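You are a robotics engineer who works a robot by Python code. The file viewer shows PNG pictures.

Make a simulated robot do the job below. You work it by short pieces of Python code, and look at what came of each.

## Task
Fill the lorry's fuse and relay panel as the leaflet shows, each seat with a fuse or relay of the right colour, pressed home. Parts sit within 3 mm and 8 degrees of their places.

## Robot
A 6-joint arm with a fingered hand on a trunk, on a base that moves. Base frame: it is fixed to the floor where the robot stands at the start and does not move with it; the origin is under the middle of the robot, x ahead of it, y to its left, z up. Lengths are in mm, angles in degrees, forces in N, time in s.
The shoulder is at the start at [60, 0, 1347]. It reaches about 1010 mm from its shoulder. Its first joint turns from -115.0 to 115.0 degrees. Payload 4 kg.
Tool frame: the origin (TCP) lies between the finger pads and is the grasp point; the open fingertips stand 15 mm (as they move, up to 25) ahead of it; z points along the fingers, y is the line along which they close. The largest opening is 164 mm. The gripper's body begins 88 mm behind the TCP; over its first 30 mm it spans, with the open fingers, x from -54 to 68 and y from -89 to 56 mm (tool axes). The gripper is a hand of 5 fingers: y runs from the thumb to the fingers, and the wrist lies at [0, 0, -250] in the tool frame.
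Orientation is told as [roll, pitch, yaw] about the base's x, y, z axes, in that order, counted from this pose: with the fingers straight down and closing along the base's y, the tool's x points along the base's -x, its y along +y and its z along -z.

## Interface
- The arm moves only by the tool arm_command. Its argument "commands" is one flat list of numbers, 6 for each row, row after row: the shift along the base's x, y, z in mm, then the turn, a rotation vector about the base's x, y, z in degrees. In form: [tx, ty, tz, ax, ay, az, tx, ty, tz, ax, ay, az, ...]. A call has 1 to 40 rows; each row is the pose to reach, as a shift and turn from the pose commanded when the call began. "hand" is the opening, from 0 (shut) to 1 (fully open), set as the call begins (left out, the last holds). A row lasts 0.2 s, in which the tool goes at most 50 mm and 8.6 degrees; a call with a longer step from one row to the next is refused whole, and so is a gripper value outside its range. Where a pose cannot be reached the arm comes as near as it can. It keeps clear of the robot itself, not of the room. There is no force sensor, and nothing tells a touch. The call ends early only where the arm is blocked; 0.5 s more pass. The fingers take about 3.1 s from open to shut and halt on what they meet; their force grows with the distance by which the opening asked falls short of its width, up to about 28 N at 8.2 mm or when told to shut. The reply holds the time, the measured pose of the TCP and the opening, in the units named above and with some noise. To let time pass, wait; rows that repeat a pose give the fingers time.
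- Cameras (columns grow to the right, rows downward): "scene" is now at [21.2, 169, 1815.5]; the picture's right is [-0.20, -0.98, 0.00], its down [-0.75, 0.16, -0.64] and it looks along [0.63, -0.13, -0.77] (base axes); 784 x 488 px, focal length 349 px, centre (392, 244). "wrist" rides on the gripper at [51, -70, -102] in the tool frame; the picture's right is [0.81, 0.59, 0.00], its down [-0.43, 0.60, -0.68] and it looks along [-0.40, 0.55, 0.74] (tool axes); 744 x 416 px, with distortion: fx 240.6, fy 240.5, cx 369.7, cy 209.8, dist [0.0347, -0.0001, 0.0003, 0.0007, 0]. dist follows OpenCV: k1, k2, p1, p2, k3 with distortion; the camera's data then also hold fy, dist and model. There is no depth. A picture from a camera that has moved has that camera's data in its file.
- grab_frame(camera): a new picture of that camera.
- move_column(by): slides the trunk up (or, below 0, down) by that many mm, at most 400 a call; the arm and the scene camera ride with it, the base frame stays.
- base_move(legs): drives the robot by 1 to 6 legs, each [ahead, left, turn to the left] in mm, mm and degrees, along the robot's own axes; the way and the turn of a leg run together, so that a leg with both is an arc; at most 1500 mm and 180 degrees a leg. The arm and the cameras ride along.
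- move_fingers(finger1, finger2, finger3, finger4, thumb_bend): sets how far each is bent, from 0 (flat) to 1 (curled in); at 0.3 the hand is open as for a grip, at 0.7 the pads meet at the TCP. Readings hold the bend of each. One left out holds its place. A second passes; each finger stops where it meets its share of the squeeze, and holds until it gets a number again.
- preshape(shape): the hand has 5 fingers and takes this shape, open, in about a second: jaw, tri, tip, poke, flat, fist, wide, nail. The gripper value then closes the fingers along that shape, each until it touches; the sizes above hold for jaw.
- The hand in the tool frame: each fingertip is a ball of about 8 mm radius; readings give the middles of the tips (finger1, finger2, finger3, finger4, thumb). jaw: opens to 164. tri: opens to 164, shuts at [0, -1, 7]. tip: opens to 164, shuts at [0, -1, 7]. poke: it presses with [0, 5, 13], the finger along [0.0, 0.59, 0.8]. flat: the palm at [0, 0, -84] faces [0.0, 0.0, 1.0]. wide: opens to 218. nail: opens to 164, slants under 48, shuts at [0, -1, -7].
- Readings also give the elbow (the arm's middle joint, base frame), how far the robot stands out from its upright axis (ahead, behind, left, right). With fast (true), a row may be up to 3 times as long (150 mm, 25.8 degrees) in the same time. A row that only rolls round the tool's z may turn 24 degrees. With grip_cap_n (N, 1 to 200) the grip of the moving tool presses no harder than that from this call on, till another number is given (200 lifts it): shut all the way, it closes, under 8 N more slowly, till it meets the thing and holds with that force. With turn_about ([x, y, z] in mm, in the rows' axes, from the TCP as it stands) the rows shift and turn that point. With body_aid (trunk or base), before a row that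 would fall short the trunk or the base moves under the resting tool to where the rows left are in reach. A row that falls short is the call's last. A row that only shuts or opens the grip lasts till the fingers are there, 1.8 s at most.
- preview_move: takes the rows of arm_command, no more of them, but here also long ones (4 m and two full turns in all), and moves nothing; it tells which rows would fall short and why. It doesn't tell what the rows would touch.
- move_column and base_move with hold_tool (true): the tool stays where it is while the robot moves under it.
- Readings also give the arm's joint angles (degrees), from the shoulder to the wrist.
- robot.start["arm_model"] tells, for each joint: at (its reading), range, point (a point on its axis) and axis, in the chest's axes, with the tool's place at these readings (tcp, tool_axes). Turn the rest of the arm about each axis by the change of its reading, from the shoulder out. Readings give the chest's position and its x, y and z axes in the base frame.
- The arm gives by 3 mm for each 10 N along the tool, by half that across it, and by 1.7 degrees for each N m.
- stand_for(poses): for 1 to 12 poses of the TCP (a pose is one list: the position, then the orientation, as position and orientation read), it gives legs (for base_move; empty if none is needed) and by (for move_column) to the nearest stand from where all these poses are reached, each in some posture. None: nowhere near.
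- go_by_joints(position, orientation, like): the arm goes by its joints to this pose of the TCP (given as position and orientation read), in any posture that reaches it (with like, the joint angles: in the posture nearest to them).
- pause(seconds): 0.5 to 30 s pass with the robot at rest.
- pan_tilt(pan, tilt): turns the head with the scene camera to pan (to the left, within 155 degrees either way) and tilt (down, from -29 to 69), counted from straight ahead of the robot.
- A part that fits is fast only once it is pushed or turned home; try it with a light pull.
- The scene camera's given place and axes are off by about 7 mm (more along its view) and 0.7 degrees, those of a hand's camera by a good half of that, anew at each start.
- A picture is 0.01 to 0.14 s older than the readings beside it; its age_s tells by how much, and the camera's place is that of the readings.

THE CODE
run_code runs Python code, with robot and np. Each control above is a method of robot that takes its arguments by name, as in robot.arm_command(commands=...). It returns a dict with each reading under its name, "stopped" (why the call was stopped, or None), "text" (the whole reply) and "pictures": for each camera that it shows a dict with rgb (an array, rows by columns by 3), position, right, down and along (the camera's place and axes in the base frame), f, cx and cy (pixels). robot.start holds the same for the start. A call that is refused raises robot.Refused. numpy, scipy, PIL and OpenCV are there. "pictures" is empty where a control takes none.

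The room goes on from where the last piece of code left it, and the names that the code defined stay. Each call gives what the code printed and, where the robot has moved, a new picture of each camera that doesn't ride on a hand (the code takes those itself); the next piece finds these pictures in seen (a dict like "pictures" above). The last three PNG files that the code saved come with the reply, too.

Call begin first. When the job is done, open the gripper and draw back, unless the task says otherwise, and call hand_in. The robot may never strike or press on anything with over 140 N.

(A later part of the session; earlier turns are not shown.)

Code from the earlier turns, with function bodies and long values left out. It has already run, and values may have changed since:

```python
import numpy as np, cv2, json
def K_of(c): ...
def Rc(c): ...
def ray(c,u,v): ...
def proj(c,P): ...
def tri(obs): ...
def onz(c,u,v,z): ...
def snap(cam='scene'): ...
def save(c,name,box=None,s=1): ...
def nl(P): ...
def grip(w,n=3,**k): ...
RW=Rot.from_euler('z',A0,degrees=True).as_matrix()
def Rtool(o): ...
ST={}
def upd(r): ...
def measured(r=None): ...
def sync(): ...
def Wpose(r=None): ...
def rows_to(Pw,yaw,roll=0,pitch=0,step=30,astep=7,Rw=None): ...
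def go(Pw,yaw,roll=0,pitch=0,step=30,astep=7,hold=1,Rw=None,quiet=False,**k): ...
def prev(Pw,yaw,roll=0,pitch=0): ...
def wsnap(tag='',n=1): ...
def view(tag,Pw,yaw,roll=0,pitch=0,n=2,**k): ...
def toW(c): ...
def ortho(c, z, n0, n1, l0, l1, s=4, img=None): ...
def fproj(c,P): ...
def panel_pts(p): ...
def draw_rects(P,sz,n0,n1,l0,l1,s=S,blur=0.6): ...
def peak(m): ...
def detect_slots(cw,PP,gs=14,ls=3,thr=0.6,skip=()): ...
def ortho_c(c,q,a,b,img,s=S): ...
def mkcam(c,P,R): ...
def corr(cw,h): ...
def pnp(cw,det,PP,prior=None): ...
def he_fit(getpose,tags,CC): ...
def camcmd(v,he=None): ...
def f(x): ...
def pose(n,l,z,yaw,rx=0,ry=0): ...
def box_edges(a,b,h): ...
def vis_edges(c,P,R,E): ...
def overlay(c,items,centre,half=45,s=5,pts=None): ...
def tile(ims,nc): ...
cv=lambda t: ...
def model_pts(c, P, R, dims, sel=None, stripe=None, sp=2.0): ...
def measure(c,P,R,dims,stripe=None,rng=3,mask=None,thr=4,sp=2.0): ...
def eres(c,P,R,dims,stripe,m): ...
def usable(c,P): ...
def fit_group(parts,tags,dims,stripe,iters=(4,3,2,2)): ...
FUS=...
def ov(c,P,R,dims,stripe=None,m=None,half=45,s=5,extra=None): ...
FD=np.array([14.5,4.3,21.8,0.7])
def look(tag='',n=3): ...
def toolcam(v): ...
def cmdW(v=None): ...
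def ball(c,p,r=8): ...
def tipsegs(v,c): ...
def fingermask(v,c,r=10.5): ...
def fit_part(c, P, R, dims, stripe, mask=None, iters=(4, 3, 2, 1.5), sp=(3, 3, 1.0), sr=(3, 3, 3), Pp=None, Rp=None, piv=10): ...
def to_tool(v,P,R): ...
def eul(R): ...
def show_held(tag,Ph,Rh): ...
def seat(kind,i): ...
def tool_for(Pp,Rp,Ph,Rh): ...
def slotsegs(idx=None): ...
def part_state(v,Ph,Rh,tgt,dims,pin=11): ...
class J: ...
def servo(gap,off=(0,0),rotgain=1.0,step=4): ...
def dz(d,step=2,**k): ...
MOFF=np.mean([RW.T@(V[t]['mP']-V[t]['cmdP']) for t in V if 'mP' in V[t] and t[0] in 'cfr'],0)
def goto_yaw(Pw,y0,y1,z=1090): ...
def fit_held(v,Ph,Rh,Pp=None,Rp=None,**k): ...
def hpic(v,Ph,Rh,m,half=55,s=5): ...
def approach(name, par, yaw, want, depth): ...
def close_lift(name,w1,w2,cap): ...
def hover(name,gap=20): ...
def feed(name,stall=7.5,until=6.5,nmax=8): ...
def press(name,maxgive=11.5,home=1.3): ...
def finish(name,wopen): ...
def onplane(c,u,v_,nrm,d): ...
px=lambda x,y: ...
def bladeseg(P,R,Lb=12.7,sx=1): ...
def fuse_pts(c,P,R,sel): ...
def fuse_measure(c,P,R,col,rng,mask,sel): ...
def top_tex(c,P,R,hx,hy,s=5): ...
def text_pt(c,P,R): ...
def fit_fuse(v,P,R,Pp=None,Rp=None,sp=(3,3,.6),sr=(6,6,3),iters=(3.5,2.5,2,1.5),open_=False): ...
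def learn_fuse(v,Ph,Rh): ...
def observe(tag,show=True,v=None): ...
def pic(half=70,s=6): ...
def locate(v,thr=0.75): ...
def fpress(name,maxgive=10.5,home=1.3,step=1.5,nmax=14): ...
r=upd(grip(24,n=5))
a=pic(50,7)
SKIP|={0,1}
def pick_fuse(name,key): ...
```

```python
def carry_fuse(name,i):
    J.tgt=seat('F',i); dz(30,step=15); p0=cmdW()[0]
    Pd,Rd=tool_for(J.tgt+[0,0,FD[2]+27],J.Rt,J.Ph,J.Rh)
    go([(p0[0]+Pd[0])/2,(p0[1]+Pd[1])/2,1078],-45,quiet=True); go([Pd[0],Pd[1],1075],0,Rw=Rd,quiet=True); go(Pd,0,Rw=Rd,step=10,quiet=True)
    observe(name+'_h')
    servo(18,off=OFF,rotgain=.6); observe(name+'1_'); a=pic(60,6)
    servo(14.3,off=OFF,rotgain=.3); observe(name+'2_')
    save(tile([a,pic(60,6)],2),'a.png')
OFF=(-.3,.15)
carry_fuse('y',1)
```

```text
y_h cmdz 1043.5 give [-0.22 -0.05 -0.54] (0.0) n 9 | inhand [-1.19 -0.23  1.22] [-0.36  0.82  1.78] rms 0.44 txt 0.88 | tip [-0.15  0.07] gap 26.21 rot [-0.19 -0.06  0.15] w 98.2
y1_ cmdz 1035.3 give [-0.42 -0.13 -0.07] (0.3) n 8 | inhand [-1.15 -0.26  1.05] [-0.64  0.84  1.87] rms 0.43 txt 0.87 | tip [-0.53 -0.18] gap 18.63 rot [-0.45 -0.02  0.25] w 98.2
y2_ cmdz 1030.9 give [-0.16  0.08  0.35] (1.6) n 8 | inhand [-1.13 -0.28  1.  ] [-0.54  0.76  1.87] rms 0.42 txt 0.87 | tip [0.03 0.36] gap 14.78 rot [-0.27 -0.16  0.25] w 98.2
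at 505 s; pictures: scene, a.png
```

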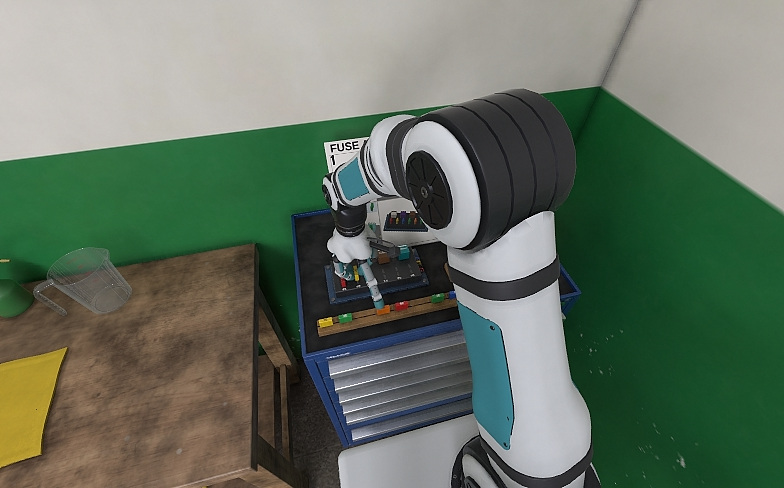

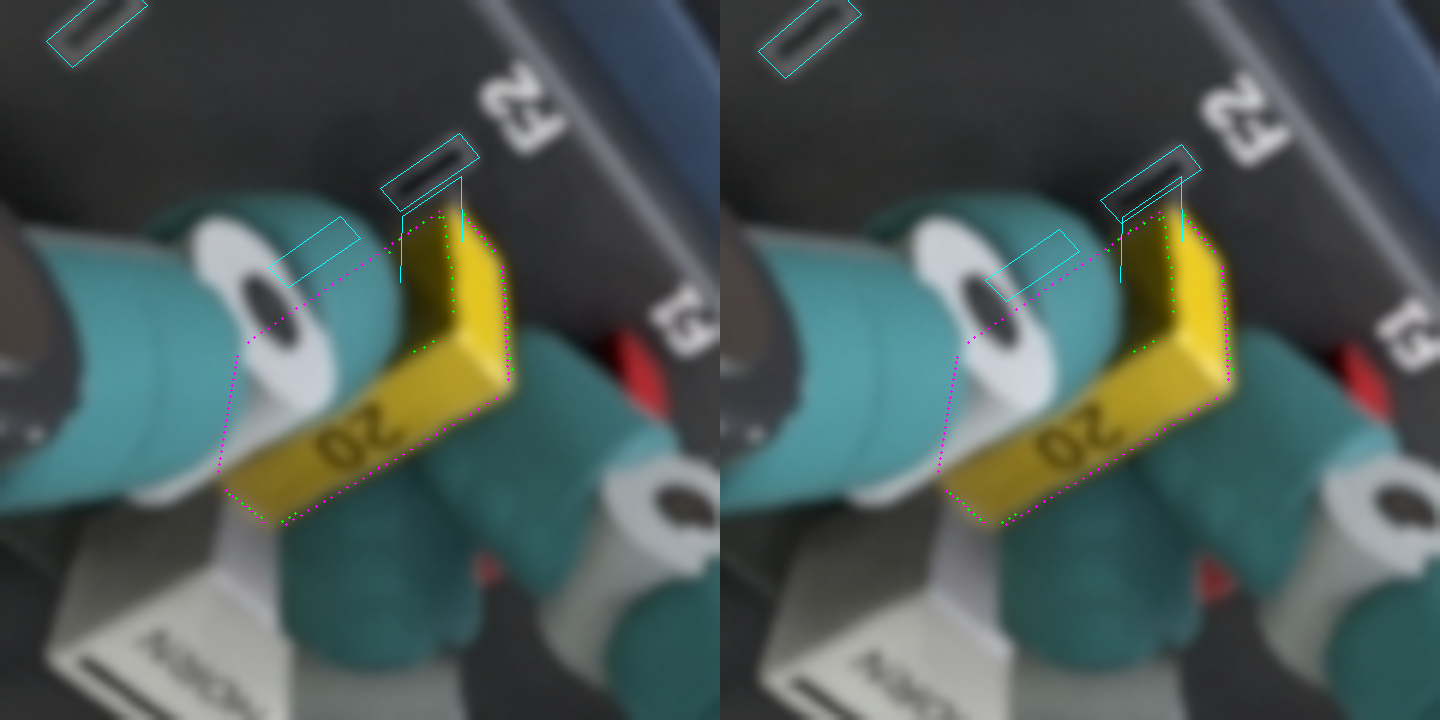

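```python
def ffeed(name):
    servo(13.2,off=OFF,rotgain=0); observe(name+'3_'); J.sz=1.2
    for k in range(7):
        dz(-1.5); observe('%s_f%d'%(name,k)); g=J.s['bottom'][2]
        if np.abs(J.s['rot']).max()>4 or (g>9 and J.info['d'][2]+J.Pp[2]-J.Ph[2]>3): print('stalls'); return False
        if g<8.7: J.sz=2; return True
    return False
ok=ffeed('y')
if ok: ok=fpress('y')
print(ok,J.v['tips'])
save(pic(60,7),'a.png')
```

```text
y3_ cmdz 1029.4 give [-0.21 -0.36 -0.15] (-0.6) n 8 | inhand [-1.07 -0.38  0.85] [-0.39  0.63  1.88] rms 0.42 txt 0.87 | tip [-0.38 -0.32] gap 12.85 rot [-0.14 -0.22  0.26] w 98.2
y_f0 cmdz 1027.9 give [-0.36 -0.02  0.31] (-0.4) n 8 | inhand [-0.95 -0.53  0.62] [-0.35  0.47  1.79] rms 0.43 txt 0.87 | tip [-0.56 -0.1 ] gap 12.04 rot [-0.1  -0.39  0.16] w 98.2
y_f1 cmdz 1026.4 give [-0.45  0.4   0.26] (0.1) n 8 | inhand [-0.94 -0.37  0.68] [0.01 0.18 2.78] rms 0.40 txt 0.88 | tip [-0.47  0.69] gap 10.42 rot [ 0.24 -0.7   1.19] w 98.2
y_f2 cmdz 1024.9 give [-0.06  0.03  0.64] (-0.2) n 8 | inhand [-0.9  -0.42  0.42] [0.22 0.87 2.93] rms 0.39 txt 0.9 | tip [-0.54  0.4 ] gap 9.56 rot [ 0.48 -0.01  1.34] w 98.2
y_f3 cmdz 1023.4 give [-0.18  0.36  1.49] (1.8) n 8 | inhand [-0.91 -0.36  0.38] [0.02 0.5  2.89] rms 0.40 txt 0.88 | tip [-0.42  0.67] gap 8.96 rot [ 0.27 -0.39  1.3 ] w 98.2
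y_f4 cmdz 1021.9 give [-0.25  0.64  1.09] (0.9) n 8 | inhand [-0.79 -0.32  0.32] [-0.72  0.16  3.14] rms 0.40 txt 0.88 | tip [-0.41  0.55] gap 7.12 rot [-0.49 -0.71  1.54] w 98.2
y_p0 cmdz 1020.4 give [-0.47  0.2   1.63] (2.4) n 8 | inhand [-0.75 -0.48  0.02] [ 0.84 -0.28  3.03] rms 0.42 txt 0.89 | tip [-0.41  0.89] gap 6.47 rot [ 1.08 -1.22  1.42] w 98.2
y_p1 cmdz 1018.9 give [0.12 0.61 2.36] (1.4) n 8 | inhand [-0.83 -0.38 -0.08] [0.57 0.67 3.17] rms 0.45 txt 0.89 | tip [-0.3   1.19] gap 5.79 rot [ 0.76 -0.24  1.57] w 98.2
y_p2 cmdz 1017.4 give [0.15 0.89 3.36] (3.5) n 8 | inhand [-0.81 -0.31 -0.25] [-0.33  0.87  3.32] rms 0.43 txt 0.87 | tip [-0.39  1.02] gap 5.45 rot [-0.13 -0.07  1.73] w 98.2
y_p3 cmdz 1015.9 give [0.07 0.55 4.18] (3.8) n 8 | inhand [-0.71 -0.42 -0.63] [0.45 0.53 3.17] rms 0.43 txt 0.88 | tip [-0.38  1.04] gap 5.15 rot [ 0.67 -0.41  1.58] w 98.2
y_p4 cmdz 1014.4 give [0.21 0.77 4.97] (5.0) n 8 | inhand [-0.77 -0.36 -0.75] [-0.01  1.    3.33] rms 0.44 txt 0.88 | tip [-0.45  1.04] gap 4.56 rot [0.19 0.05 1.73] w 98.2
y_p5 cmdz 1012.9 give [0.19 0.7  5.98] (6.0) n 8 | inhand [-0.69 -0.42 -0.96] [-0.39  0.99  3.27] rms 0.43 txt 0.88 | tip [-0.55  0.68] gap 4.28 rot [-0.18  0.05  1.68] w 98.2
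y_p6 cmdz 1011.4 give [-0.09  0.19  4.35] (4.5) n 8 | inhand [-0.7  -0.34 -0.53] [0.21 0.35 3.22] rms 0.42 txt 0.88 | tip [-0.42  0.64] gap 0.73 rot [ 0.46 -0.62  1.59] w 98.2
y_p7 cmdz 1009.9 give [0.3  0.42 5.08] (5.6) n 8 | inhand [-0.83 -0.4  -0.84] [0.11 1.29 3.04] rms 0.44 txt 0.88 | tip [-0.45  0.72] gap 0.26 rot [0.35 0.3  1.41] w 98.2
y_p8 cmdz 1008.4 give [0.5  0.5  6.39] (6.9) n 8 | inhand [-0.87 -0.35 -0.84] [-0.41  1.73  3.04] rms 0.42 txt 0.88 | tip [-0.48  0.54] gap 0.07 rot [-0.17  0.75  1.42] w 98.2
True [[ 108.2  -36.7   -9.6]
 [   5.7   10.5    6.9]
 [  -5.7   10.2    6. ]
 [-107.8  -35.3   -7.1]
 [   0.1   -9.     5.9]]
at 520 s; pictures: scene, a.png
```

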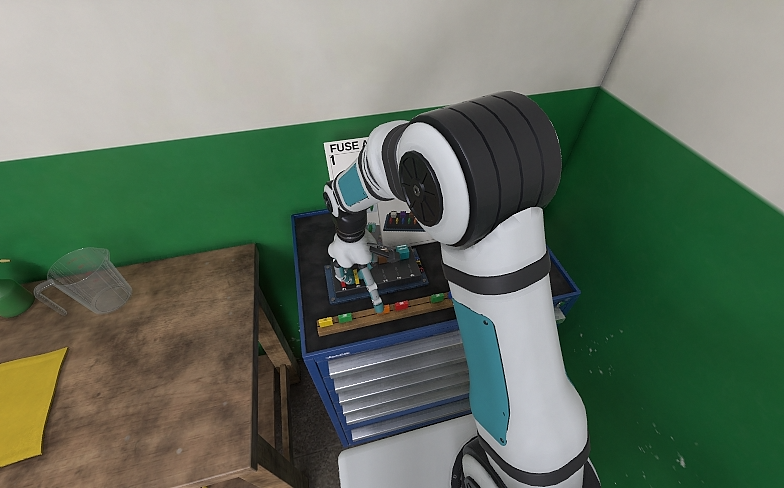

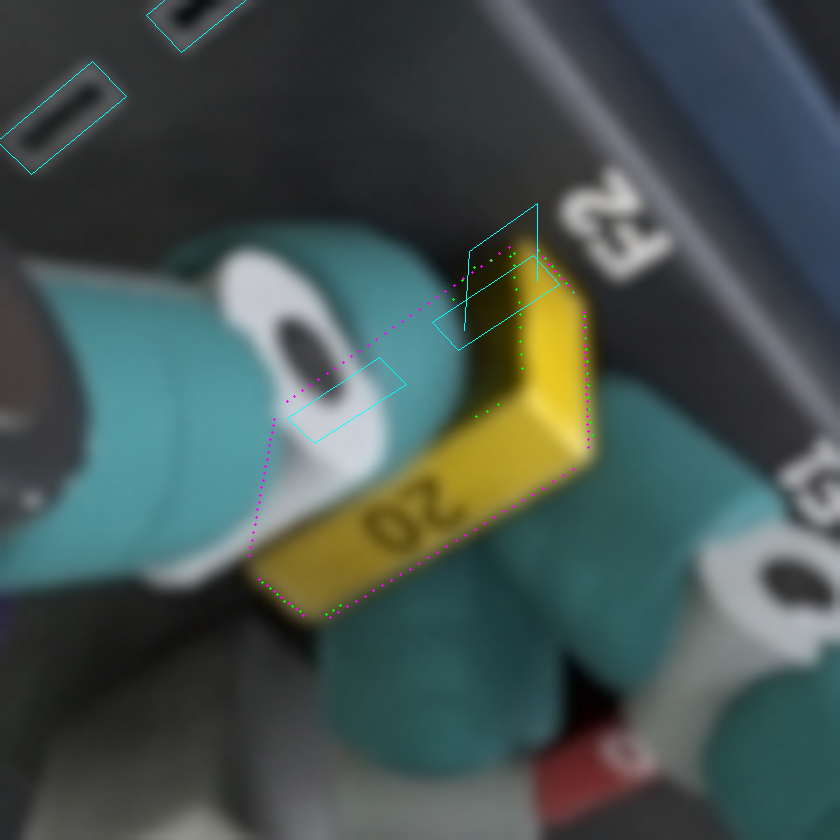

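```python
def ffinish(name,i):
    dz(-1); observe(name+'_pe')
    dz(J.info['d'][2]+1.0); observe(name+'_u')
    dz(J.info['d'][2]+2.0); observe(name+'_pull')
    held=J.s['bottom'][2]<1.5 and J.info['d'][2]<-0.6
    dz(-1.8)
    if not held: print('CHECK: pull test unclear'); return False
    for w_ in (14,17.5,21,24.5):
        r=upd(grip(w_,n=5)); t=np.array(r['fingertips']); g=(t[1,1]+t[2,1])/2-t[4,1]; print(w_,r['width'],'between tips %.1f'%(g-16))
        if g-16>9.3: break
    observe(name+'_rel'); J.last=pic(60,6)
    dz(9,step=1.5); print('rise',(RW.T@(measured()[0]-ST['P'])-MOFF)); upd(grip(25,n=3)); dz(51,step=15)
    SKIP.update({2*i,2*i+1}); return True
assert ffinish('y',1)
save(J.last,'b.png')
pick_fuse('bl','b')
```

```text
y_pe cmdz 1007.4 give [0.67 0.39 7.08] (7.6) n 8 | inhand [-0.79 -0.38 -1.14] [0.14 1.65 3.08] rms 0.40 txt 0.87 | tip [-0.35  0.74] gap 0.07 rot [0.4  0.66 1.45] w 98.2
y_u cmdz 1015.4 give [0.49 0.27 0.13] (0.9) n 8 | inhand [-0.86 -0.49 -0.2 ] [0.26 1.42 2.93] rms 0.43 txt 0.89 | tip [-0.33  0.57] gap 0.26 rot [0.5  0.47 1.32] w 98.2
y_pull cmdz 1017.6 give [ 0.38  0.12 -1.34] (-1.6) n 8 | inhand [-0.73 -0.68  0.  ] [0.2  1.34 3.01] rms 0.45 txt 0.88 | tip [-0.51  0.22] gap 0.72 rot [0.48 0.37 1.41] w 98.2
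14 14.6 between tips 10.9
y_rel cmdz 1015.8 give [-0.1  -0.11  0.01] (0.6) n 6 | inhand [-1.21 -0.8  -0.46] [1.27 0.78 2.82] rms 0.45 txt 0.92 | tip [-0.25  0.59] gap 0.74 rot [ 1.69 -0.1   1.25] w 14.6
rise [ 0.19 -0.97 -0.37]
above: off [ 1.05 -0.67 -0.14] rms 0.46
down top in tool [ 1.18 -3.53  1.08] tilt/yaw [ -0.05   0.13 179.19]
centred top in tool [-0.04 -1.8   1.23] tilt/yaw [ -0.24   0.04 179.82]
5.7 [[92.1, -30.1, 4.0], [6.1, 8.7, 6.4], [-6.2, 9.1, 7.1], [-93.3, -29.7, 4.3], [-0.1, -9.6, 5.8]]
gripped top in tool [-0.36 -1.36  1.08] tilt/yaw [   0.5     0.32 -179.86]
[[105.9, -34.2, -6.0], [5.9, 9.8, 7.0], [-5.7, 10.7, 7.2], [-105.8, -34.0, -5.4], [-0.1, -9.6, 5.8]]
lifted top in tool [-0.24 -0.11  0.75] tilt/yaw [  6.29  -1.7  179.24]
{'x': array([ 0.27,  0.85, -0.36,  5.78,  2.05,  0.82]), 'sd': array([0.25, 0.32, 0.47, 1.13, 0.86, 1.46]), 'rms': np.float64(0.2621463352259317), 'n': 34, 'text': (0.98, array([-0.16, -0.1 ]))}
at 549 s; pictures: scene, b.png, a.png
```

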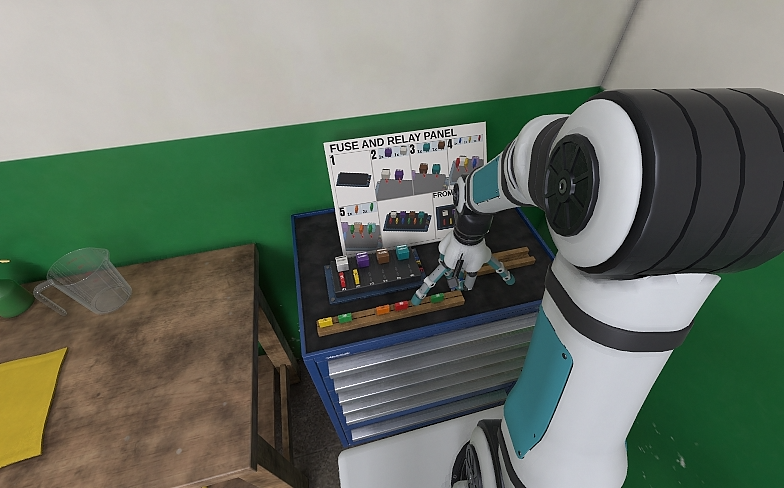

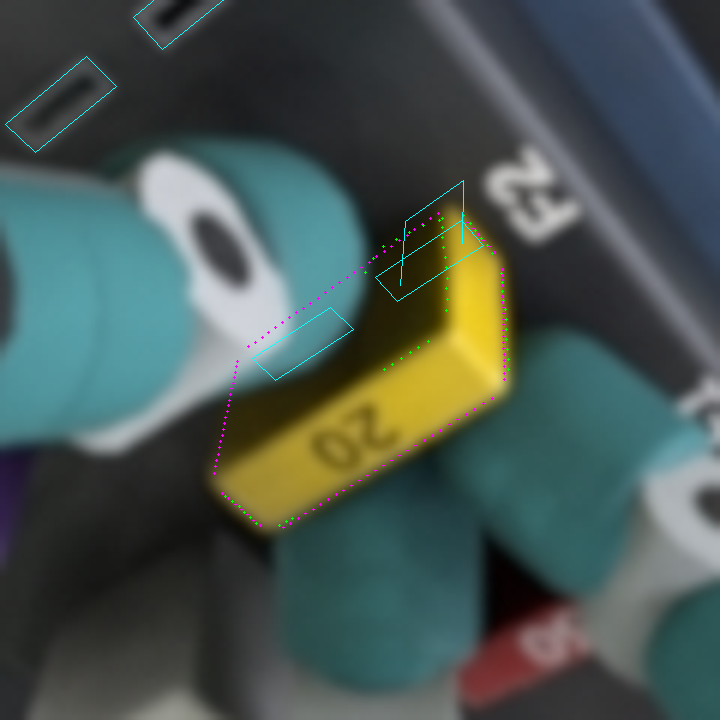

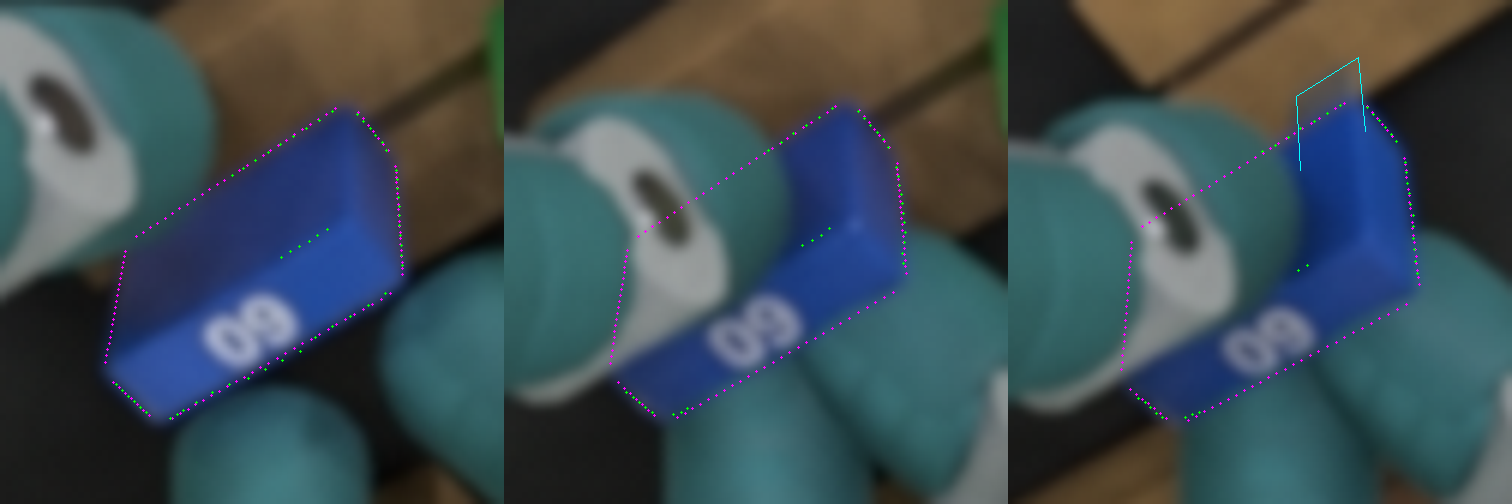

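```python
OFF=(-.3,.3)
carry_fuse('bl',2)
```

```text
bl_h cmdz 1043.3 give [ 0.19 -0.52  0.31] (0.5) n 9 | inhand [-0.16  0.08  0.84] [-5.09  1.68  1.3 ] rms 0.32 txt 0.94 | tip [0.24 0.3 ] gap 27.23 rot [ 1.05 -0.25  1.75] w 97.8
bl1_ cmdz 1034.0 give [-0.03 -0.3   0.13] (0.3) n 9 | inhand [-0.19  0.09  0.87] [-5.07  1.52  1.07] rms 0.32 txt 0.94 | tip [-0.42  0.6 ] gap 17.80 rot [ 0.52 -0.2   0.97] w 97.9
bl2_ cmdz 1030.5 give [ 0.22 -0.64 -0.06] (0.4) n 9 | inhand [-0.23  0.15  0.93] [-5.42  1.7   1.23] rms 0.30 txt 0.94 | tip [-0.12 -0.15] gap 14.05 rot [0.07 0.03 0.65] w 97.9
at 558 s; pictures: scene, a.png
```

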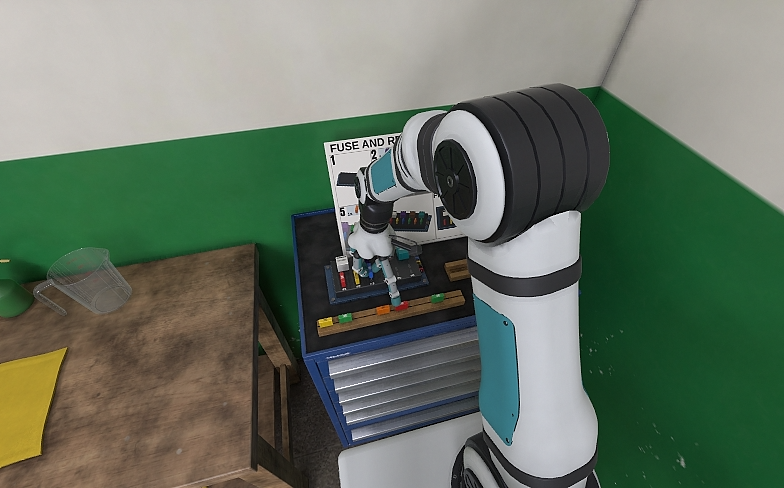

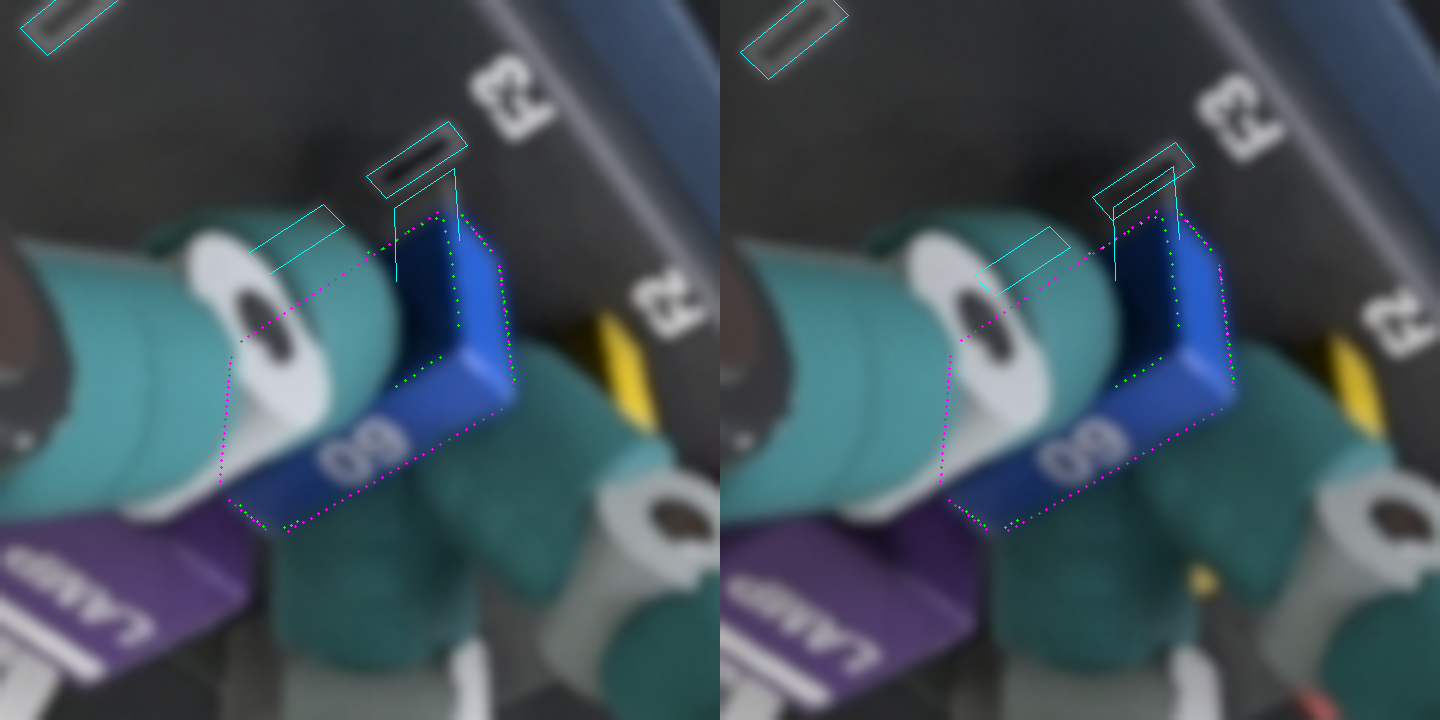

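```python
ok=ffeed('bl')
if ok: ok=fpress('bl')
print(ok,J.v['tips'])
save(pic(60,7),'a.png')
```

```text
bl3_ cmdz 1029.7 give [ 0.1  -0.37 -0.2 ] (0.0) n 9 | inhand [-0.18  0.08  0.85] [-5.49  1.63  1.15] rms 0.28 txt 0.95 | tip [-0.43  0.47] gap 13.13 rot [ 0.02 -0.03  0.58] w 97.9
bl_f0 cmdz 1028.2 give [-0.08 -0.02  0.29] (-0.2) n 9 | inhand [-0.3   0.23  1.11] [-5.06  1.82  1.44] rms 0.29 txt 0.95 | tip [-0.58  1.24] gap 11.88 rot [0.44 0.13 0.9 ] w 97.9
bl_f1 cmdz 1026.7 give [-0.18  0.21  0.07] (-0.1) n 9 | inhand [-0.15  0.32  0.66] [-6.87  1.86  1.58] rms 0.31 txt 0.93 | tip [-0.86  0.45] gap 10.62 rot [-1.36  0.19  1.04] w 97.9
bl_f2 cmdz 1025.2 give [ 0.08 -0.16  0.83] (1.4) n 9 | inhand [-0.21  0.52  0.77] [-6.35  2.06  1.69] rms 0.31 txt 0.94 | tip [-0.64  0.61] gap 9.78 rot [-0.82  0.37  1.17] w 97.9
bl_f3 cmdz 1023.7 give [0.11 0.19 1.45] (1.6) n 9 | inhand [-0.24  0.66  0.68] [-7.01  2.18  1.73] rms 0.30 txt 0.93 | tip [-0.65  0.68] gap 9.02 rot [-1.5   0.48  1.23] w 97.9
bl_f4 cmdz 1022.2 give [ 0.07 -0.2   1.17] (1.4) n 9 | inhand [-0.25  0.73  0.76] [-6.66  1.91  1.77] rms 0.33 txt 0.94 | tip [-0.51  0.6 ] gap 7.16 rot [-1.13  0.21  1.23] w 97.9
bl_p0 cmdz 1020.7 give [0.22 0.07 1.69] (1.4) n 9 | inhand [-0.19  0.67  0.4 ] [-7.01  2.11  1.73] rms 0.31 txt 0.94 | tip [-0.55  0.56] gap 6.55 rot [-1.49  0.43  1.21] w 97.9
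bl_p1 cmdz 1019.2 give [ 0.21 -0.01  2.54] (3.1) n 9 | inhand [-0.05  0.55  0.08] [-6.92  1.9   1.84] rms 0.32 txt 0.94 | tip [-0.57  0.38] gap 6.19 rot [-1.41  0.18  1.28] w 97.9
bl_p2 cmdz 1017.7 give [0.34 0.03 3.69] (4.2) n 9 | inhand [-0.28  0.91  0.39] [-7.02  2.15  1.77] rms 0.32 txt 0.94 | tip [-0.35  0.75] gap 5.57 rot [-1.49  0.44  1.24] w 97.9
bl_p3 cmdz 1016.2 give [ 0.48 -0.05  4.69] (4.7) n 9 | inhand [-0.22  0.82  0.05] [-6.92  2.31  1.87] rms 0.30 txt 0.93 | tip [-0.34  0.61] gap 5.40 rot [-1.39  0.54  1.35] w 97.9
bl_p4 cmdz 1014.7 give [ 0.63 -0.2   5.36] (5.7) n 9 | inhand [-0.4   0.97  0.19] [-6.69  2.78  1.67] rms 0.33 txt 0.94 | tip [-0.31  0.76] gap 4.45 rot [-1.14  1.03  1.2 ] w 97.9
bl_p5 cmdz 1013.2 give [ 0.5  -0.44  5.95] (5.8) n 9 | inhand [-0.38  1.15 -0.03] [-5.61  2.46  2.07] rms 0.35 txt 0.95 | tip [-0.18  1.1 ] gap 3.77 rot [-0.44  0.57  1.61] w 98.3
bl_p6 cmdz 1011.7 give [ 0.46 -0.62  6.58] (7.1) n 9 | inhand [-0.33  1.18 -0.72] [-5.66  2.28  1.74] rms 0.38 txt 0.95 | tip [-0.21  0.88] gap 3.58 rot [-0.46  0.42  1.27] w 98.3
bl_p7 cmdz 1010.2 give [ 0.68 -0.7   4.62] (4.5) n 9 | inhand [-0.26  1.08 -0.56] [-5.84  2.53  1.61] rms 0.35 txt 0.95 | tip [-0.22  0.57] gap -0.05 rot [-0.68  0.69  1.16] w 98.3
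bl_p8 cmdz 1008.7 give [ 0.72 -0.83  5.71] (6.4) n 9 | inhand [ 0.07  0.81 -1.31] [-5.83  2.11  1.5 ] rms 0.35 txt 0.95 | tip [-0.28  0.15] gap 0.26 rot [-0.62  0.26  1.01] w 98.3
True [[ 109.3  -34.9   -8.8]
 [   5.5   10.9    6.4]
 [  -6.4   11.     7.4]
 [-108.1  -35.2   -6.1]
 [  -0.3   -7.9    4.8]]
at 574 s; pictures: scene, a.png
```

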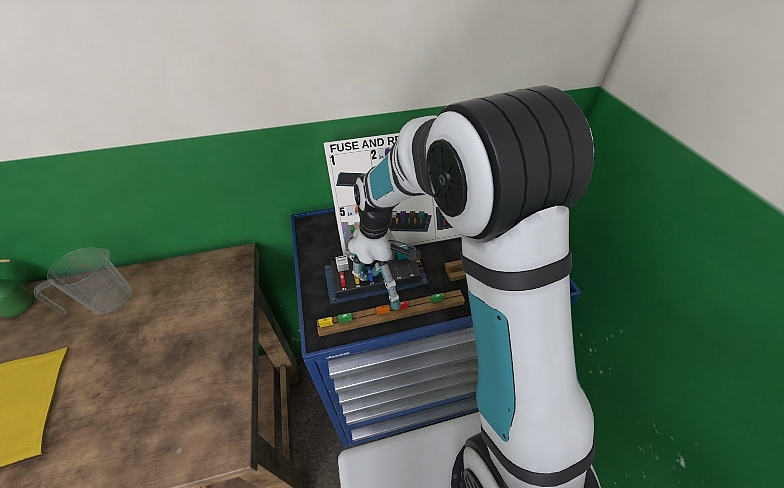

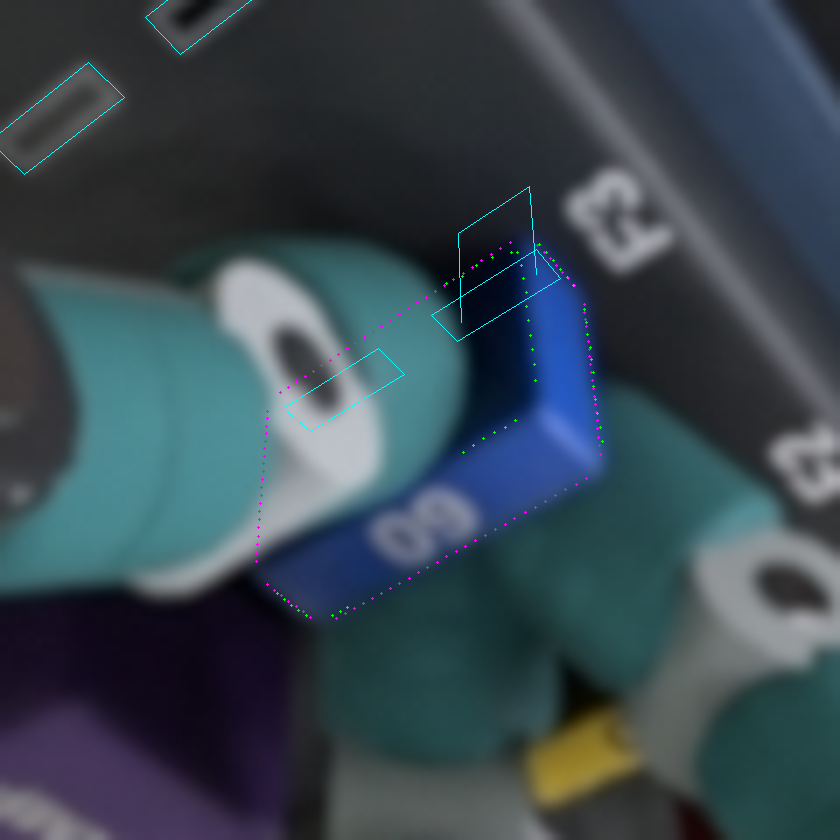

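```python
assert ffinish('bl',2)
save(J.last,'b.png')
def pick_fuse(name,key):
    par=FUS[key]; P,R=pose(*par); Rt=Rtool([0,0,-90]); want=np.array([0,-0.9]); Pt=P-Rt@[want[0],want[1],0]+[0,0,1.2]+Rt@[.8,-1.,0]
    p0=cmdW()[0]; go([(p0[0]+Pt[0])/2,(p0[1]+Pt[1])/2,1078],-45,quiet=True); go(Pt+[0,0,65],-90,quiet=True)
    r=upd(grip(25,n=3)); assert 22<r['width']<28
    go(Pt+[0,0,22],-90,step=12,quiet=True)
    v=look(name+'_a'); Ph0,Rh0=to_tool(v,P,R); Ph,Rh,m,inf=fit_held(v,Ph0,Rh0,sp=(2,2,.5),sr=(.5,.5,2)); print('above: off',Ph-Ph0,'rms %.2f'%inf['rms'])
    assert np.linalg.norm(Ph-Ph0)<2.5
    go(Pt,-90,step=6,quiet=True)
    v=look(name+'_b'); Ph0,Rh0=to_tool(v,P,R); Ph,Rh,m,inf=fit_held(v,Ph0+[.8,-1,0],Rh0,sp=(2,2,.5),sr=(.5,.5,2)); show_held('down',Ph,Rh)
    d=np.r_[Ph[:2]-want,0]
    if np.linalg.norm(d)>0.6:
        go(Pt+Rt@d,-90,quiet=True); v=look(name+'_b'); Ph,Rh,m,inf=fit_held(v,Ph-d,Rh0,sp=(2,2,.5),sr=(.5,.5,2))
    Ph,Rh,m,inf=learn_fuse(v,np.r_[Ph[:2],Ph0[2]],Rh0); show_held('centred',Ph,Rh); ims=[hpic(v,Ph,Rh,m,42,6)]
    assert np.linalg.norm(Ph[:2]-want)<1.5
    grip(15,n=4); r=upd(grip(0,n=8,grip_cap_n=18)); print(r['width'],r['fingertips'])
    v=look(name+'_c'); Ph,Rh,m,inf=fit_fuse(v,Ph,Rh); show_held('gripped',Ph,Rh); ims.append(hpic(v,Ph,Rh,m,42,6))
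    r=upd(robot.move_fingers(finger1=0.0,finger4=0.0)); print(r['fingertips'])
    dz(20,step=4); dz(25,step=12)
    v=look(name+'_d'); Ph,Rh,m,inf=fit_fuse(v,Ph,Rh); show_held('lifted',Ph,Rh); print(inf)
    ims.append(ov(toolcam(v),Ph,Rh,FD,None,m,half=42,s=6,extra=[bladeseg(Ph,Rh)]))
    J.Ph,J.Rh,J.Pp,J.Rp,J.sz=Ph,Rh,Ph.copy(),Rh.copy(),.6; save(tile(ims,3),'a.png')
pick_fuse('g','g2')
```

```text
bl_pe cmdz 1007.7 give [ 0.76 -0.95  6.36] (7.0) n 9 | inhand [-0.06  1.16 -1.23] [-5.73  2.33  1.61] rms 0.38 txt 0.94 | tip [-0.22  0.44] gap -0.14 rot [-0.51  0.46  1.13] w 98.3
bl_u cmdz 1015.1 give [ 0.5  -0.91  0.14] (0.2) n 9 | inhand [-0.06  0.64 -0.42] [-5.41  2.12  1.62] rms 0.38 txt 0.94 | tip [-0.39  0.2 ] gap 0.15 rot [-0.26  0.34  1.11] w 98.3
bl_pull cmdz 1017.2 give [ 0.37 -0.71 -1.52] (-1.6) n 9 | inhand [-0.08  0.49 -0.05] [-5.66  2.03  1.61] rms 0.34 txt 0.94 | tip [-0.42  0.11] gap 0.25 rot [-0.54  0.23  1.09] w 98.2
14 13.5 between tips 11.2
bl_rel cmdz 1015.4 give [ 0.08 -0.07 -0.19] (-0.1) n 8 | inhand [-0.44 -0.95 -0.62] [-3.44  1.89  1.28] rms 0.42 txt 0.97 | tip [-0.33  0.63] gap 0.23 rot [1.78 0.11 0.75] w 13.5
rise [ 1.51 -1.1  -0.29]
above: off [ 0.27 -0.92 -0.04] rms 0.51
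down top in tool [ 0.27 -1.64  1.39] tilt/yaw [ -0.08   0.13 178.93]
centred top in tool [ 0.18 -0.57  1.46] tilt/yaw [ -0.16   0.09 179.61]
7.7 [[100.4, -32.8, 0.2], [5.8, 8.6, 6.1], [-6.2, 8.3, 5.4], [-91.1, -30.0, 4.0], [0.2, -10.4, 6.3]]
gripped top in tool [-0.49 -1.1   1.7 ] tilt/yaw [ -1.17  -0.43 179.41]
[[108.5, -36.3, -5.9], [5.8, 8.6, 6.1], [-6.2, 8.3, 5.4], [-105.0, -34.0, -5.2], [0.2, -10.4, 6.3]]
lifted top in tool [-0.47 -0.94  1.5 ] tilt/yaw [ -0.25  -1.39 179.47]
{'x': array([ 0.09,  0.1 , -0.19,  0.91,  0.97, -0.07]), 'sd': array([0.27, 0.34, 0.52, 1.18, 0.87, 1.8 ]), 'rms': np.float64(0.19565037097878274), 'n': 33, 'text': (0.99, array([-0.03, -0.02]))}
at 603 s; pictures: scene, b.png, a.png
```

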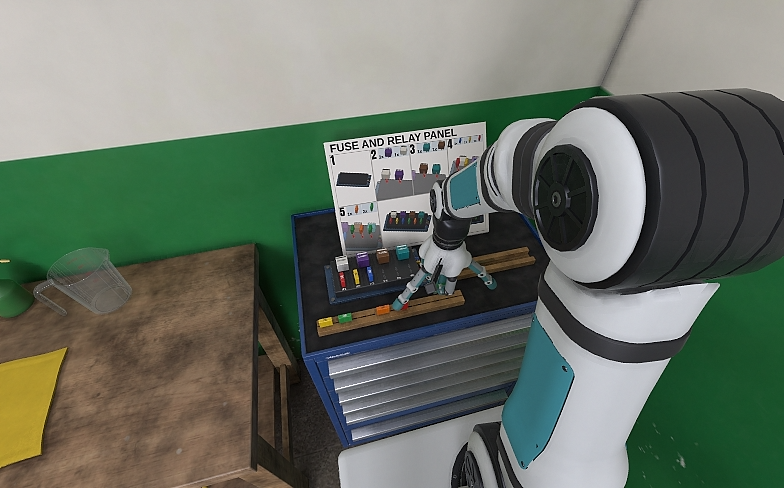

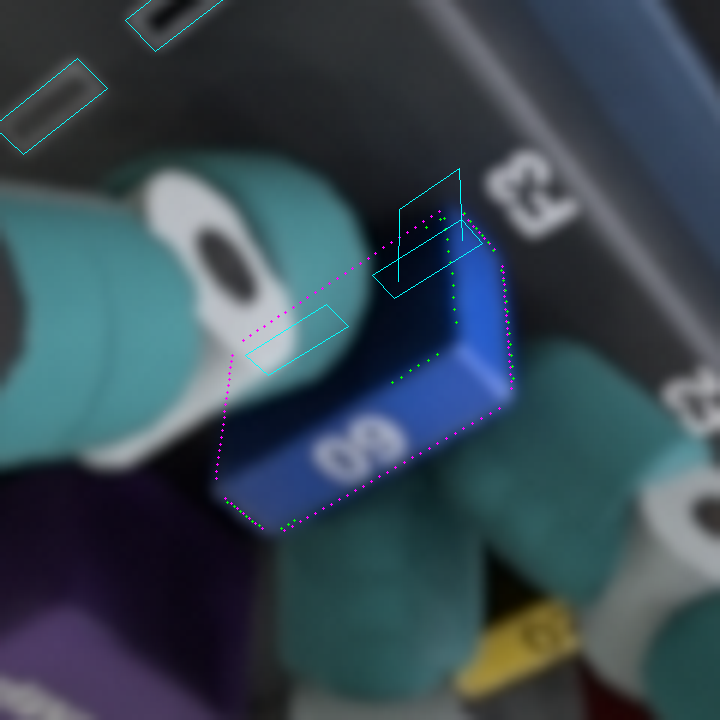

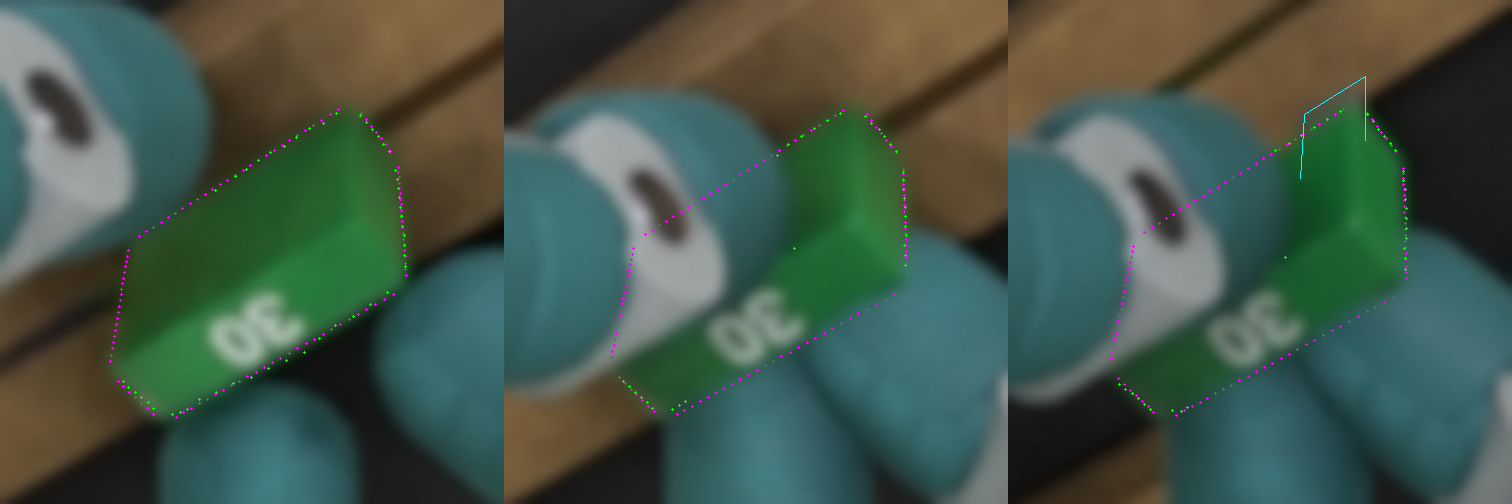

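```python
carry_fuse('g',3)
assert np.abs(J.s['tip'][:2]-OFF).max()<1 and np.abs(J.s['rot']).max()<2
ok=ffeed('g')
if ok: ok=fpress('g')
print(ok,J.v['tips'])
save(pic(60,7),'b.png')
```

```text
g_h cmdz 1044.0 give [-0.32  0.78 -0.56] (0.1) n 11 | inhand [-0.1  -1.37  0.93] [1.79 0.43 0.83] rms 0.29 txt 0.97 | tip [-0.14  1.16] gap 27.01 rot [ 1.36 -0.98  1.19] w 96.9
g1_ cmdz 1035.0 give [-0.27 -0.28 -0.25] (0.7) n 10 | inhand [-0.2  -1.26  1.11] [1.39 0.6  0.59] rms 0.24 txt 0.97 | tip [-0.28 -0.94] gap 18.14 rot [ 0.06 -0.15  0.46] w 96.9
g2_ cmdz 1031.2 give [-0.44  0.28 -0.28] (-0.9) n 10 | inhand [-0.17 -1.24  1.12] [1.56 0.56 0.92] rms 0.25 txt 0.97 | tip [-0.47  0.97] gap 14.25 rot [ 0.18 -0.15  0.8 ] w 96.9
g3_ cmdz 1030.1 give [-0.03  0.05 -0.18] (-0.4) n 10 | inhand [-0.2  -1.25  1.15] [1.43 0.62 0.66] rms 0.24 txt 0.97 | tip [ 0.14 -0.01] gap 13.27 rot [ 0.07 -0.15  0.52] w 96.9
g_f0 cmdz 1028.6 give [-0.18  0.47 -0.04] (0.2) n 10 | inhand [ 0.03 -1.54  0.66] [1.75 0.39 0.86] rms 0.24 txt 0.97 | tip [-0.14  0.34] gap 12.41 rot [ 0.4  -0.33  0.73] w 96.9
g_f1 cmdz 1027.1 give [ 0.21  0.01 -0.13] (-0.6) n 9 | inhand [-0.05 -1.5   0.66] [2.64 1.1  1.48] rms 0.27 txt 0.97 | tip [-0.08  0.47] gap 10.83 rot [1.34 0.34 1.32] w 96.9
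g_f2 cmdz 1025.6 give [-0.17 -0.15  0.58] (0.7) n 9 | inhand [-0.07 -1.43  0.77] [2.68 0.45 1.01] rms 0.23 txt 0.97 | tip [-0.06  0.41] gap 9.93 rot [ 1.4  -0.3   0.86] w 96.9
g_f3 cmdz 1024.1 give [-0.27  0.22  1.17] (1.1) n 9 | inhand [ 0.05 -1.52  0.44] [2.17 0.33 1.3 ] rms 0.22 txt 0.97 | tip [-0.24  0.38] gap 9.34 rot [ 0.85 -0.37  1.15] w 96.9
g_f4 cmdz 1022.6 give [ 0.01 -0.05  1.75] (1.9) n 9 | inhand [-0.17 -1.28  0.7 ] [2.78 1.   1.55] rms 0.24 txt 0.97 | tip [-0.12  0.71] gap 8.16 rot [1.48 0.25 1.38] w 96.9
g_p0 cmdz 1021.1 give [0.05 0.37 1.47] (1.3) n 9 | inhand [-0.01 -1.45  0.47] [2.31 0.86 1.46] rms 0.30 txt 0.97 | tip [-0.16  0.66] gap 6.61 rot [0.96 0.15 1.31] w 96.9
g_p1 cmdz 1019.6 give [0.07 0.66 2.14] (2.1) n 9 | inhand [ 0.03 -1.46  0.24] [2.   0.87 1.56] rms 0.27 txt 0.97 | tip [-0.16  0.74] gap 6.01 rot [0.63 0.12 1.4 ] w 96.9
g_p2 cmdz 1018.1 give [0.05 0.55 2.82] (2.0) n 9 | inhand [ 0.16 -1.62 -0.18] [2.25 0.7  1.6 ] rms 0.26 txt 0.97 | tip [-0.22  0.64] gap 5.62 rot [ 0.89 -0.06  1.44] w 96.9
g_p3 cmdz 1016.6 give [0.08 0.51 3.73] (4.1) n 9 | inhand [ 0.01 -1.51 -0.14] [2.13 1.07 1.69] rms 0.26 txt 0.97 | tip [-0.24  0.62] gap 4.98 rot [0.75 0.29 1.51] w 96.9
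g_p4 cmdz 1015.1 give [0.04 0.17 4.65] (5.4) n 9 | inhand [-0.05 -1.48 -0.22] [2.94 1.04 1.94] rms 0.27 txt 0.97 | tip [-0.21  0.81] gap 4.49 rot [1.58 0.24 1.79] w 96.9
g_p5 cmdz 1013.6 give [0.15 0.48 5.39] (5.4) n 9 | inhand [-0.18 -1.32 -0.14] [2.54 1.42 1.69] rms 0.27 txt 0.97 | tip [-0.18  1.01] gap 3.64 rot [1.14 0.62 1.51] w 96.9
g_p6 cmdz 1012.1 give [-0.08  0.15  3.84] (4.8) n 8 | inhand [-0.14 -1.34 -0.01] [2.69 1.01 1.66] rms 0.28 txt 0.97 | tip [-0.24  0.77] gap 0.46 rot [1.33 0.25 1.5 ] w 96.9
g_p7 cmdz 1010.6 give [-0.05  0.4   4.41] (5.2) n 8 | inhand [-0.1  -1.38 -0.08] [2.43 1.07 1.7 ] rms 0.28 txt 0.97 | tip [-0.28  0.8 ] gap -0.39 rot [1.02 0.32 1.54] w 96.9
g_p8 cmdz 1009.1 give [-0.03  0.16  5.62] (6.3) n 8 | inhand [ 0.02 -1.49 -0.68] [2.91 0.73 1.83] rms 0.27 txt 0.97 | tip [-0.18  0.78] gap -0.08 rot [ 1.54 -0.05  1.69] w 96.9
True [[ 107.7  -36.2   -7.2]
 [   5.8    8.6    6.1]
 [  -6.2    8.3    5.4]
 [-106.3  -34.5   -6.4]
 [   0.2  -10.4    6.3]]
at 628 s; pictures: scene, a.png, b.png
```

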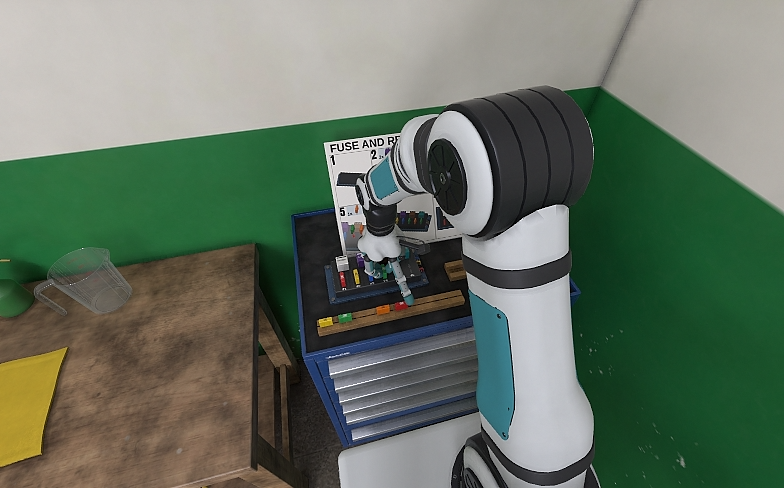

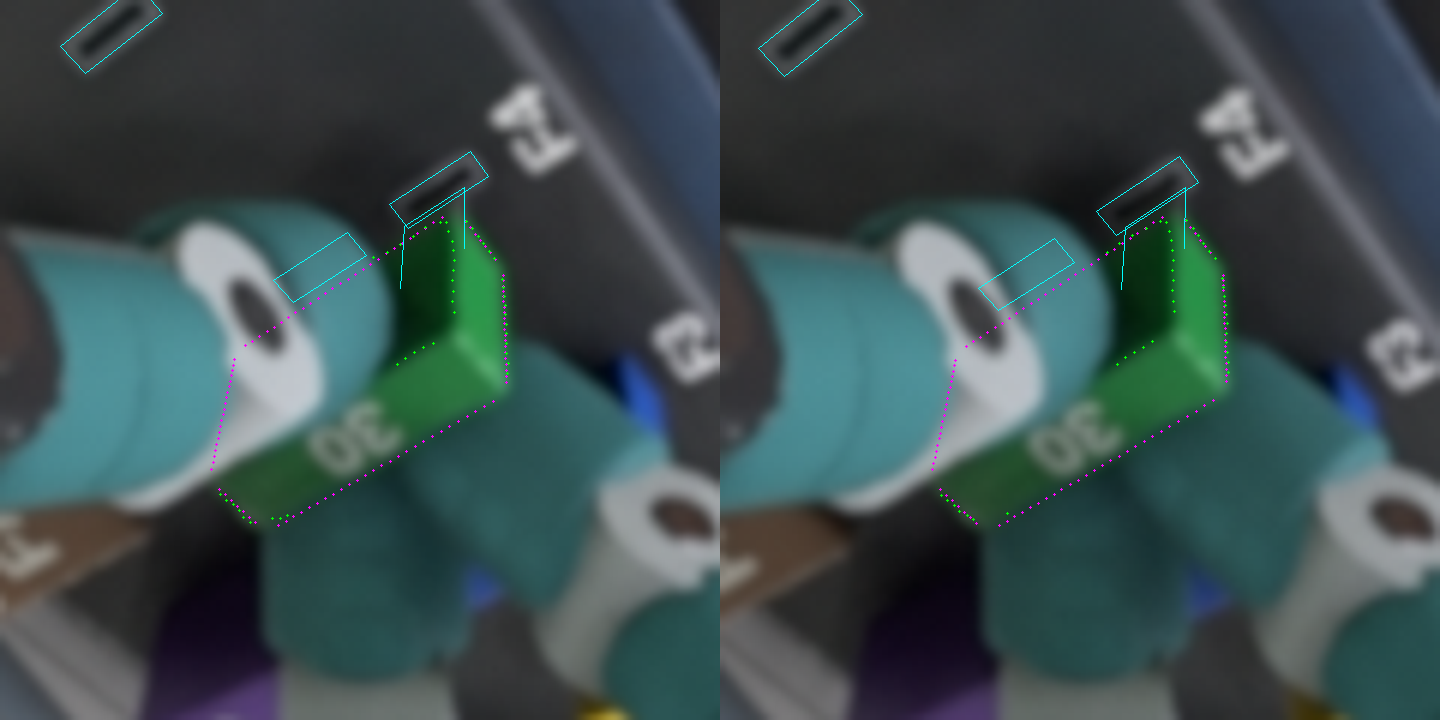

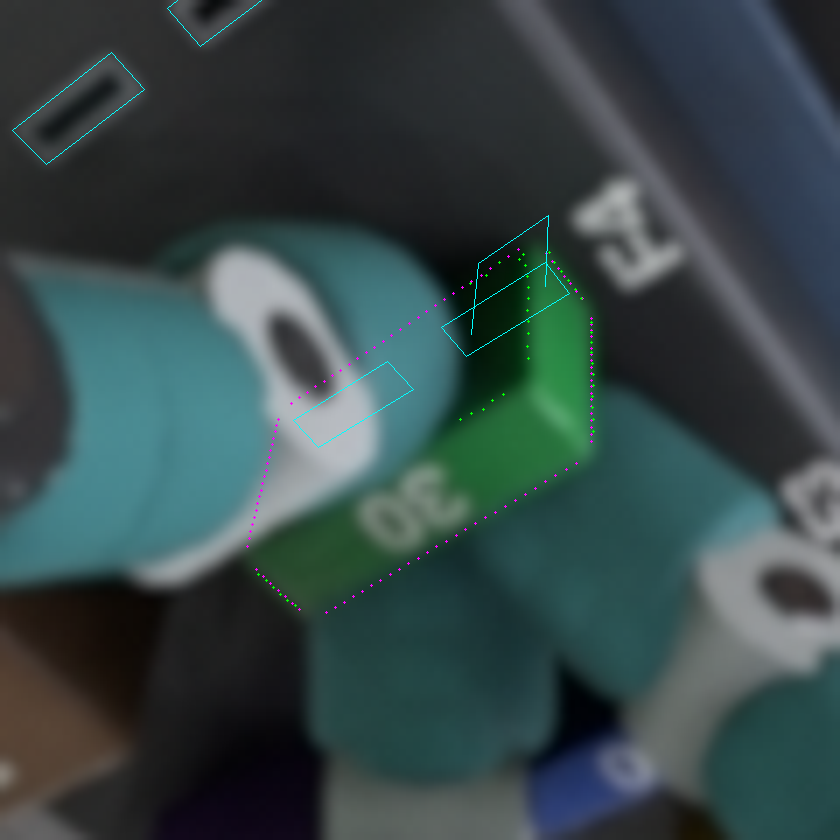

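```python
assert ffinish('g',3)
pick_fuse('o','o')
```

```text
g_pe cmdz 1008.1 give [-0.02  0.03  6.34] (6.8) n 8 | inhand [-0.16 -1.22 -0.55] [2.87 1.01 1.58] rms 0.32 txt 0.96 | tip [-0.14  0.88] gap -0.50 rot [1.49 0.22 1.44] w 96.9
g_u cmdz 1015.4 give [-0.15  0.24  0.1 ] (0.3) n 8 | inhand [-0.03 -1.44  0.07] [2.38 0.92 1.58] rms 0.26 txt 0.97 | tip [-0.37  0.57] gap -0.02 rot [0.99 0.18 1.43] w 96.9
g_pull cmdz 1017.5 give [-0.08  0.33 -1.52] (-1.4) n 8 | inhand [ 0.09 -1.47  0.41] [2.43 0.85 1.93] rms 0.26 txt 0.97 | tip [-0.37  0.65] gap 0.12 rot [1.03 0.1  1.77] w 96.9
14 14.1 between tips 11.2
g_rel cmdz 1015.7 give [-0.31  0.2   0.13] (0.3) n 7 | inhand [-0.2  -1.68  0.38] [3.02 0.88 0.9 ] rms 0.25 txt 0.98 | tip [-0.34  0.68] gap 0.01 rot [1.67 0.14 0.73] w 14.2
rise [ 0.07 -0.95 -0.63]
above: off [ 0.48 -0.95 -0.1 ] rms 0.21
down top in tool [ 0.16 -1.25  1.05] tilt/yaw [  0.09   0.09 179.22]
centred top in tool [ 0.14 -1.02  1.27] tilt/yaw [   0.07    0.1  -179.97]
14.8 [[89.1, -29.3, 5.4], [6.2, 9.0, 4.0], [-5.5, 8.9, 5.4], [-88.1, -28.2, 5.1], [0.0, -11.1, 4.1]]
gripped top in tool [-0.15 -1.69  1.19] tilt/yaw [  0.18  -0.77 178.89]
[[106.7, -35.0, -7.3], [6.2, 9.0, 4.0], [-5.5, 8.9, 5.4], [-108.0, -35.4, -7.1], [0.0, -11.1, 4.1]]
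lifted top in tool [-0.19 -1.79  0.93] tilt/yaw [ -0.04  -2.12 178.89]
{'x': array([ 0.06, -0.09, -0.26, -0.25,  1.35,  0.01]), 'sd': array([0.25, 0.32, 0.48, 0.95, 0.84, 1.11]), 'rms': np.float64(0.3378213999292762), 'n': 33, 'text': (0.8, array([ 0.01, -0.15]))}
at 656 s; pictures: scene, a.png
```

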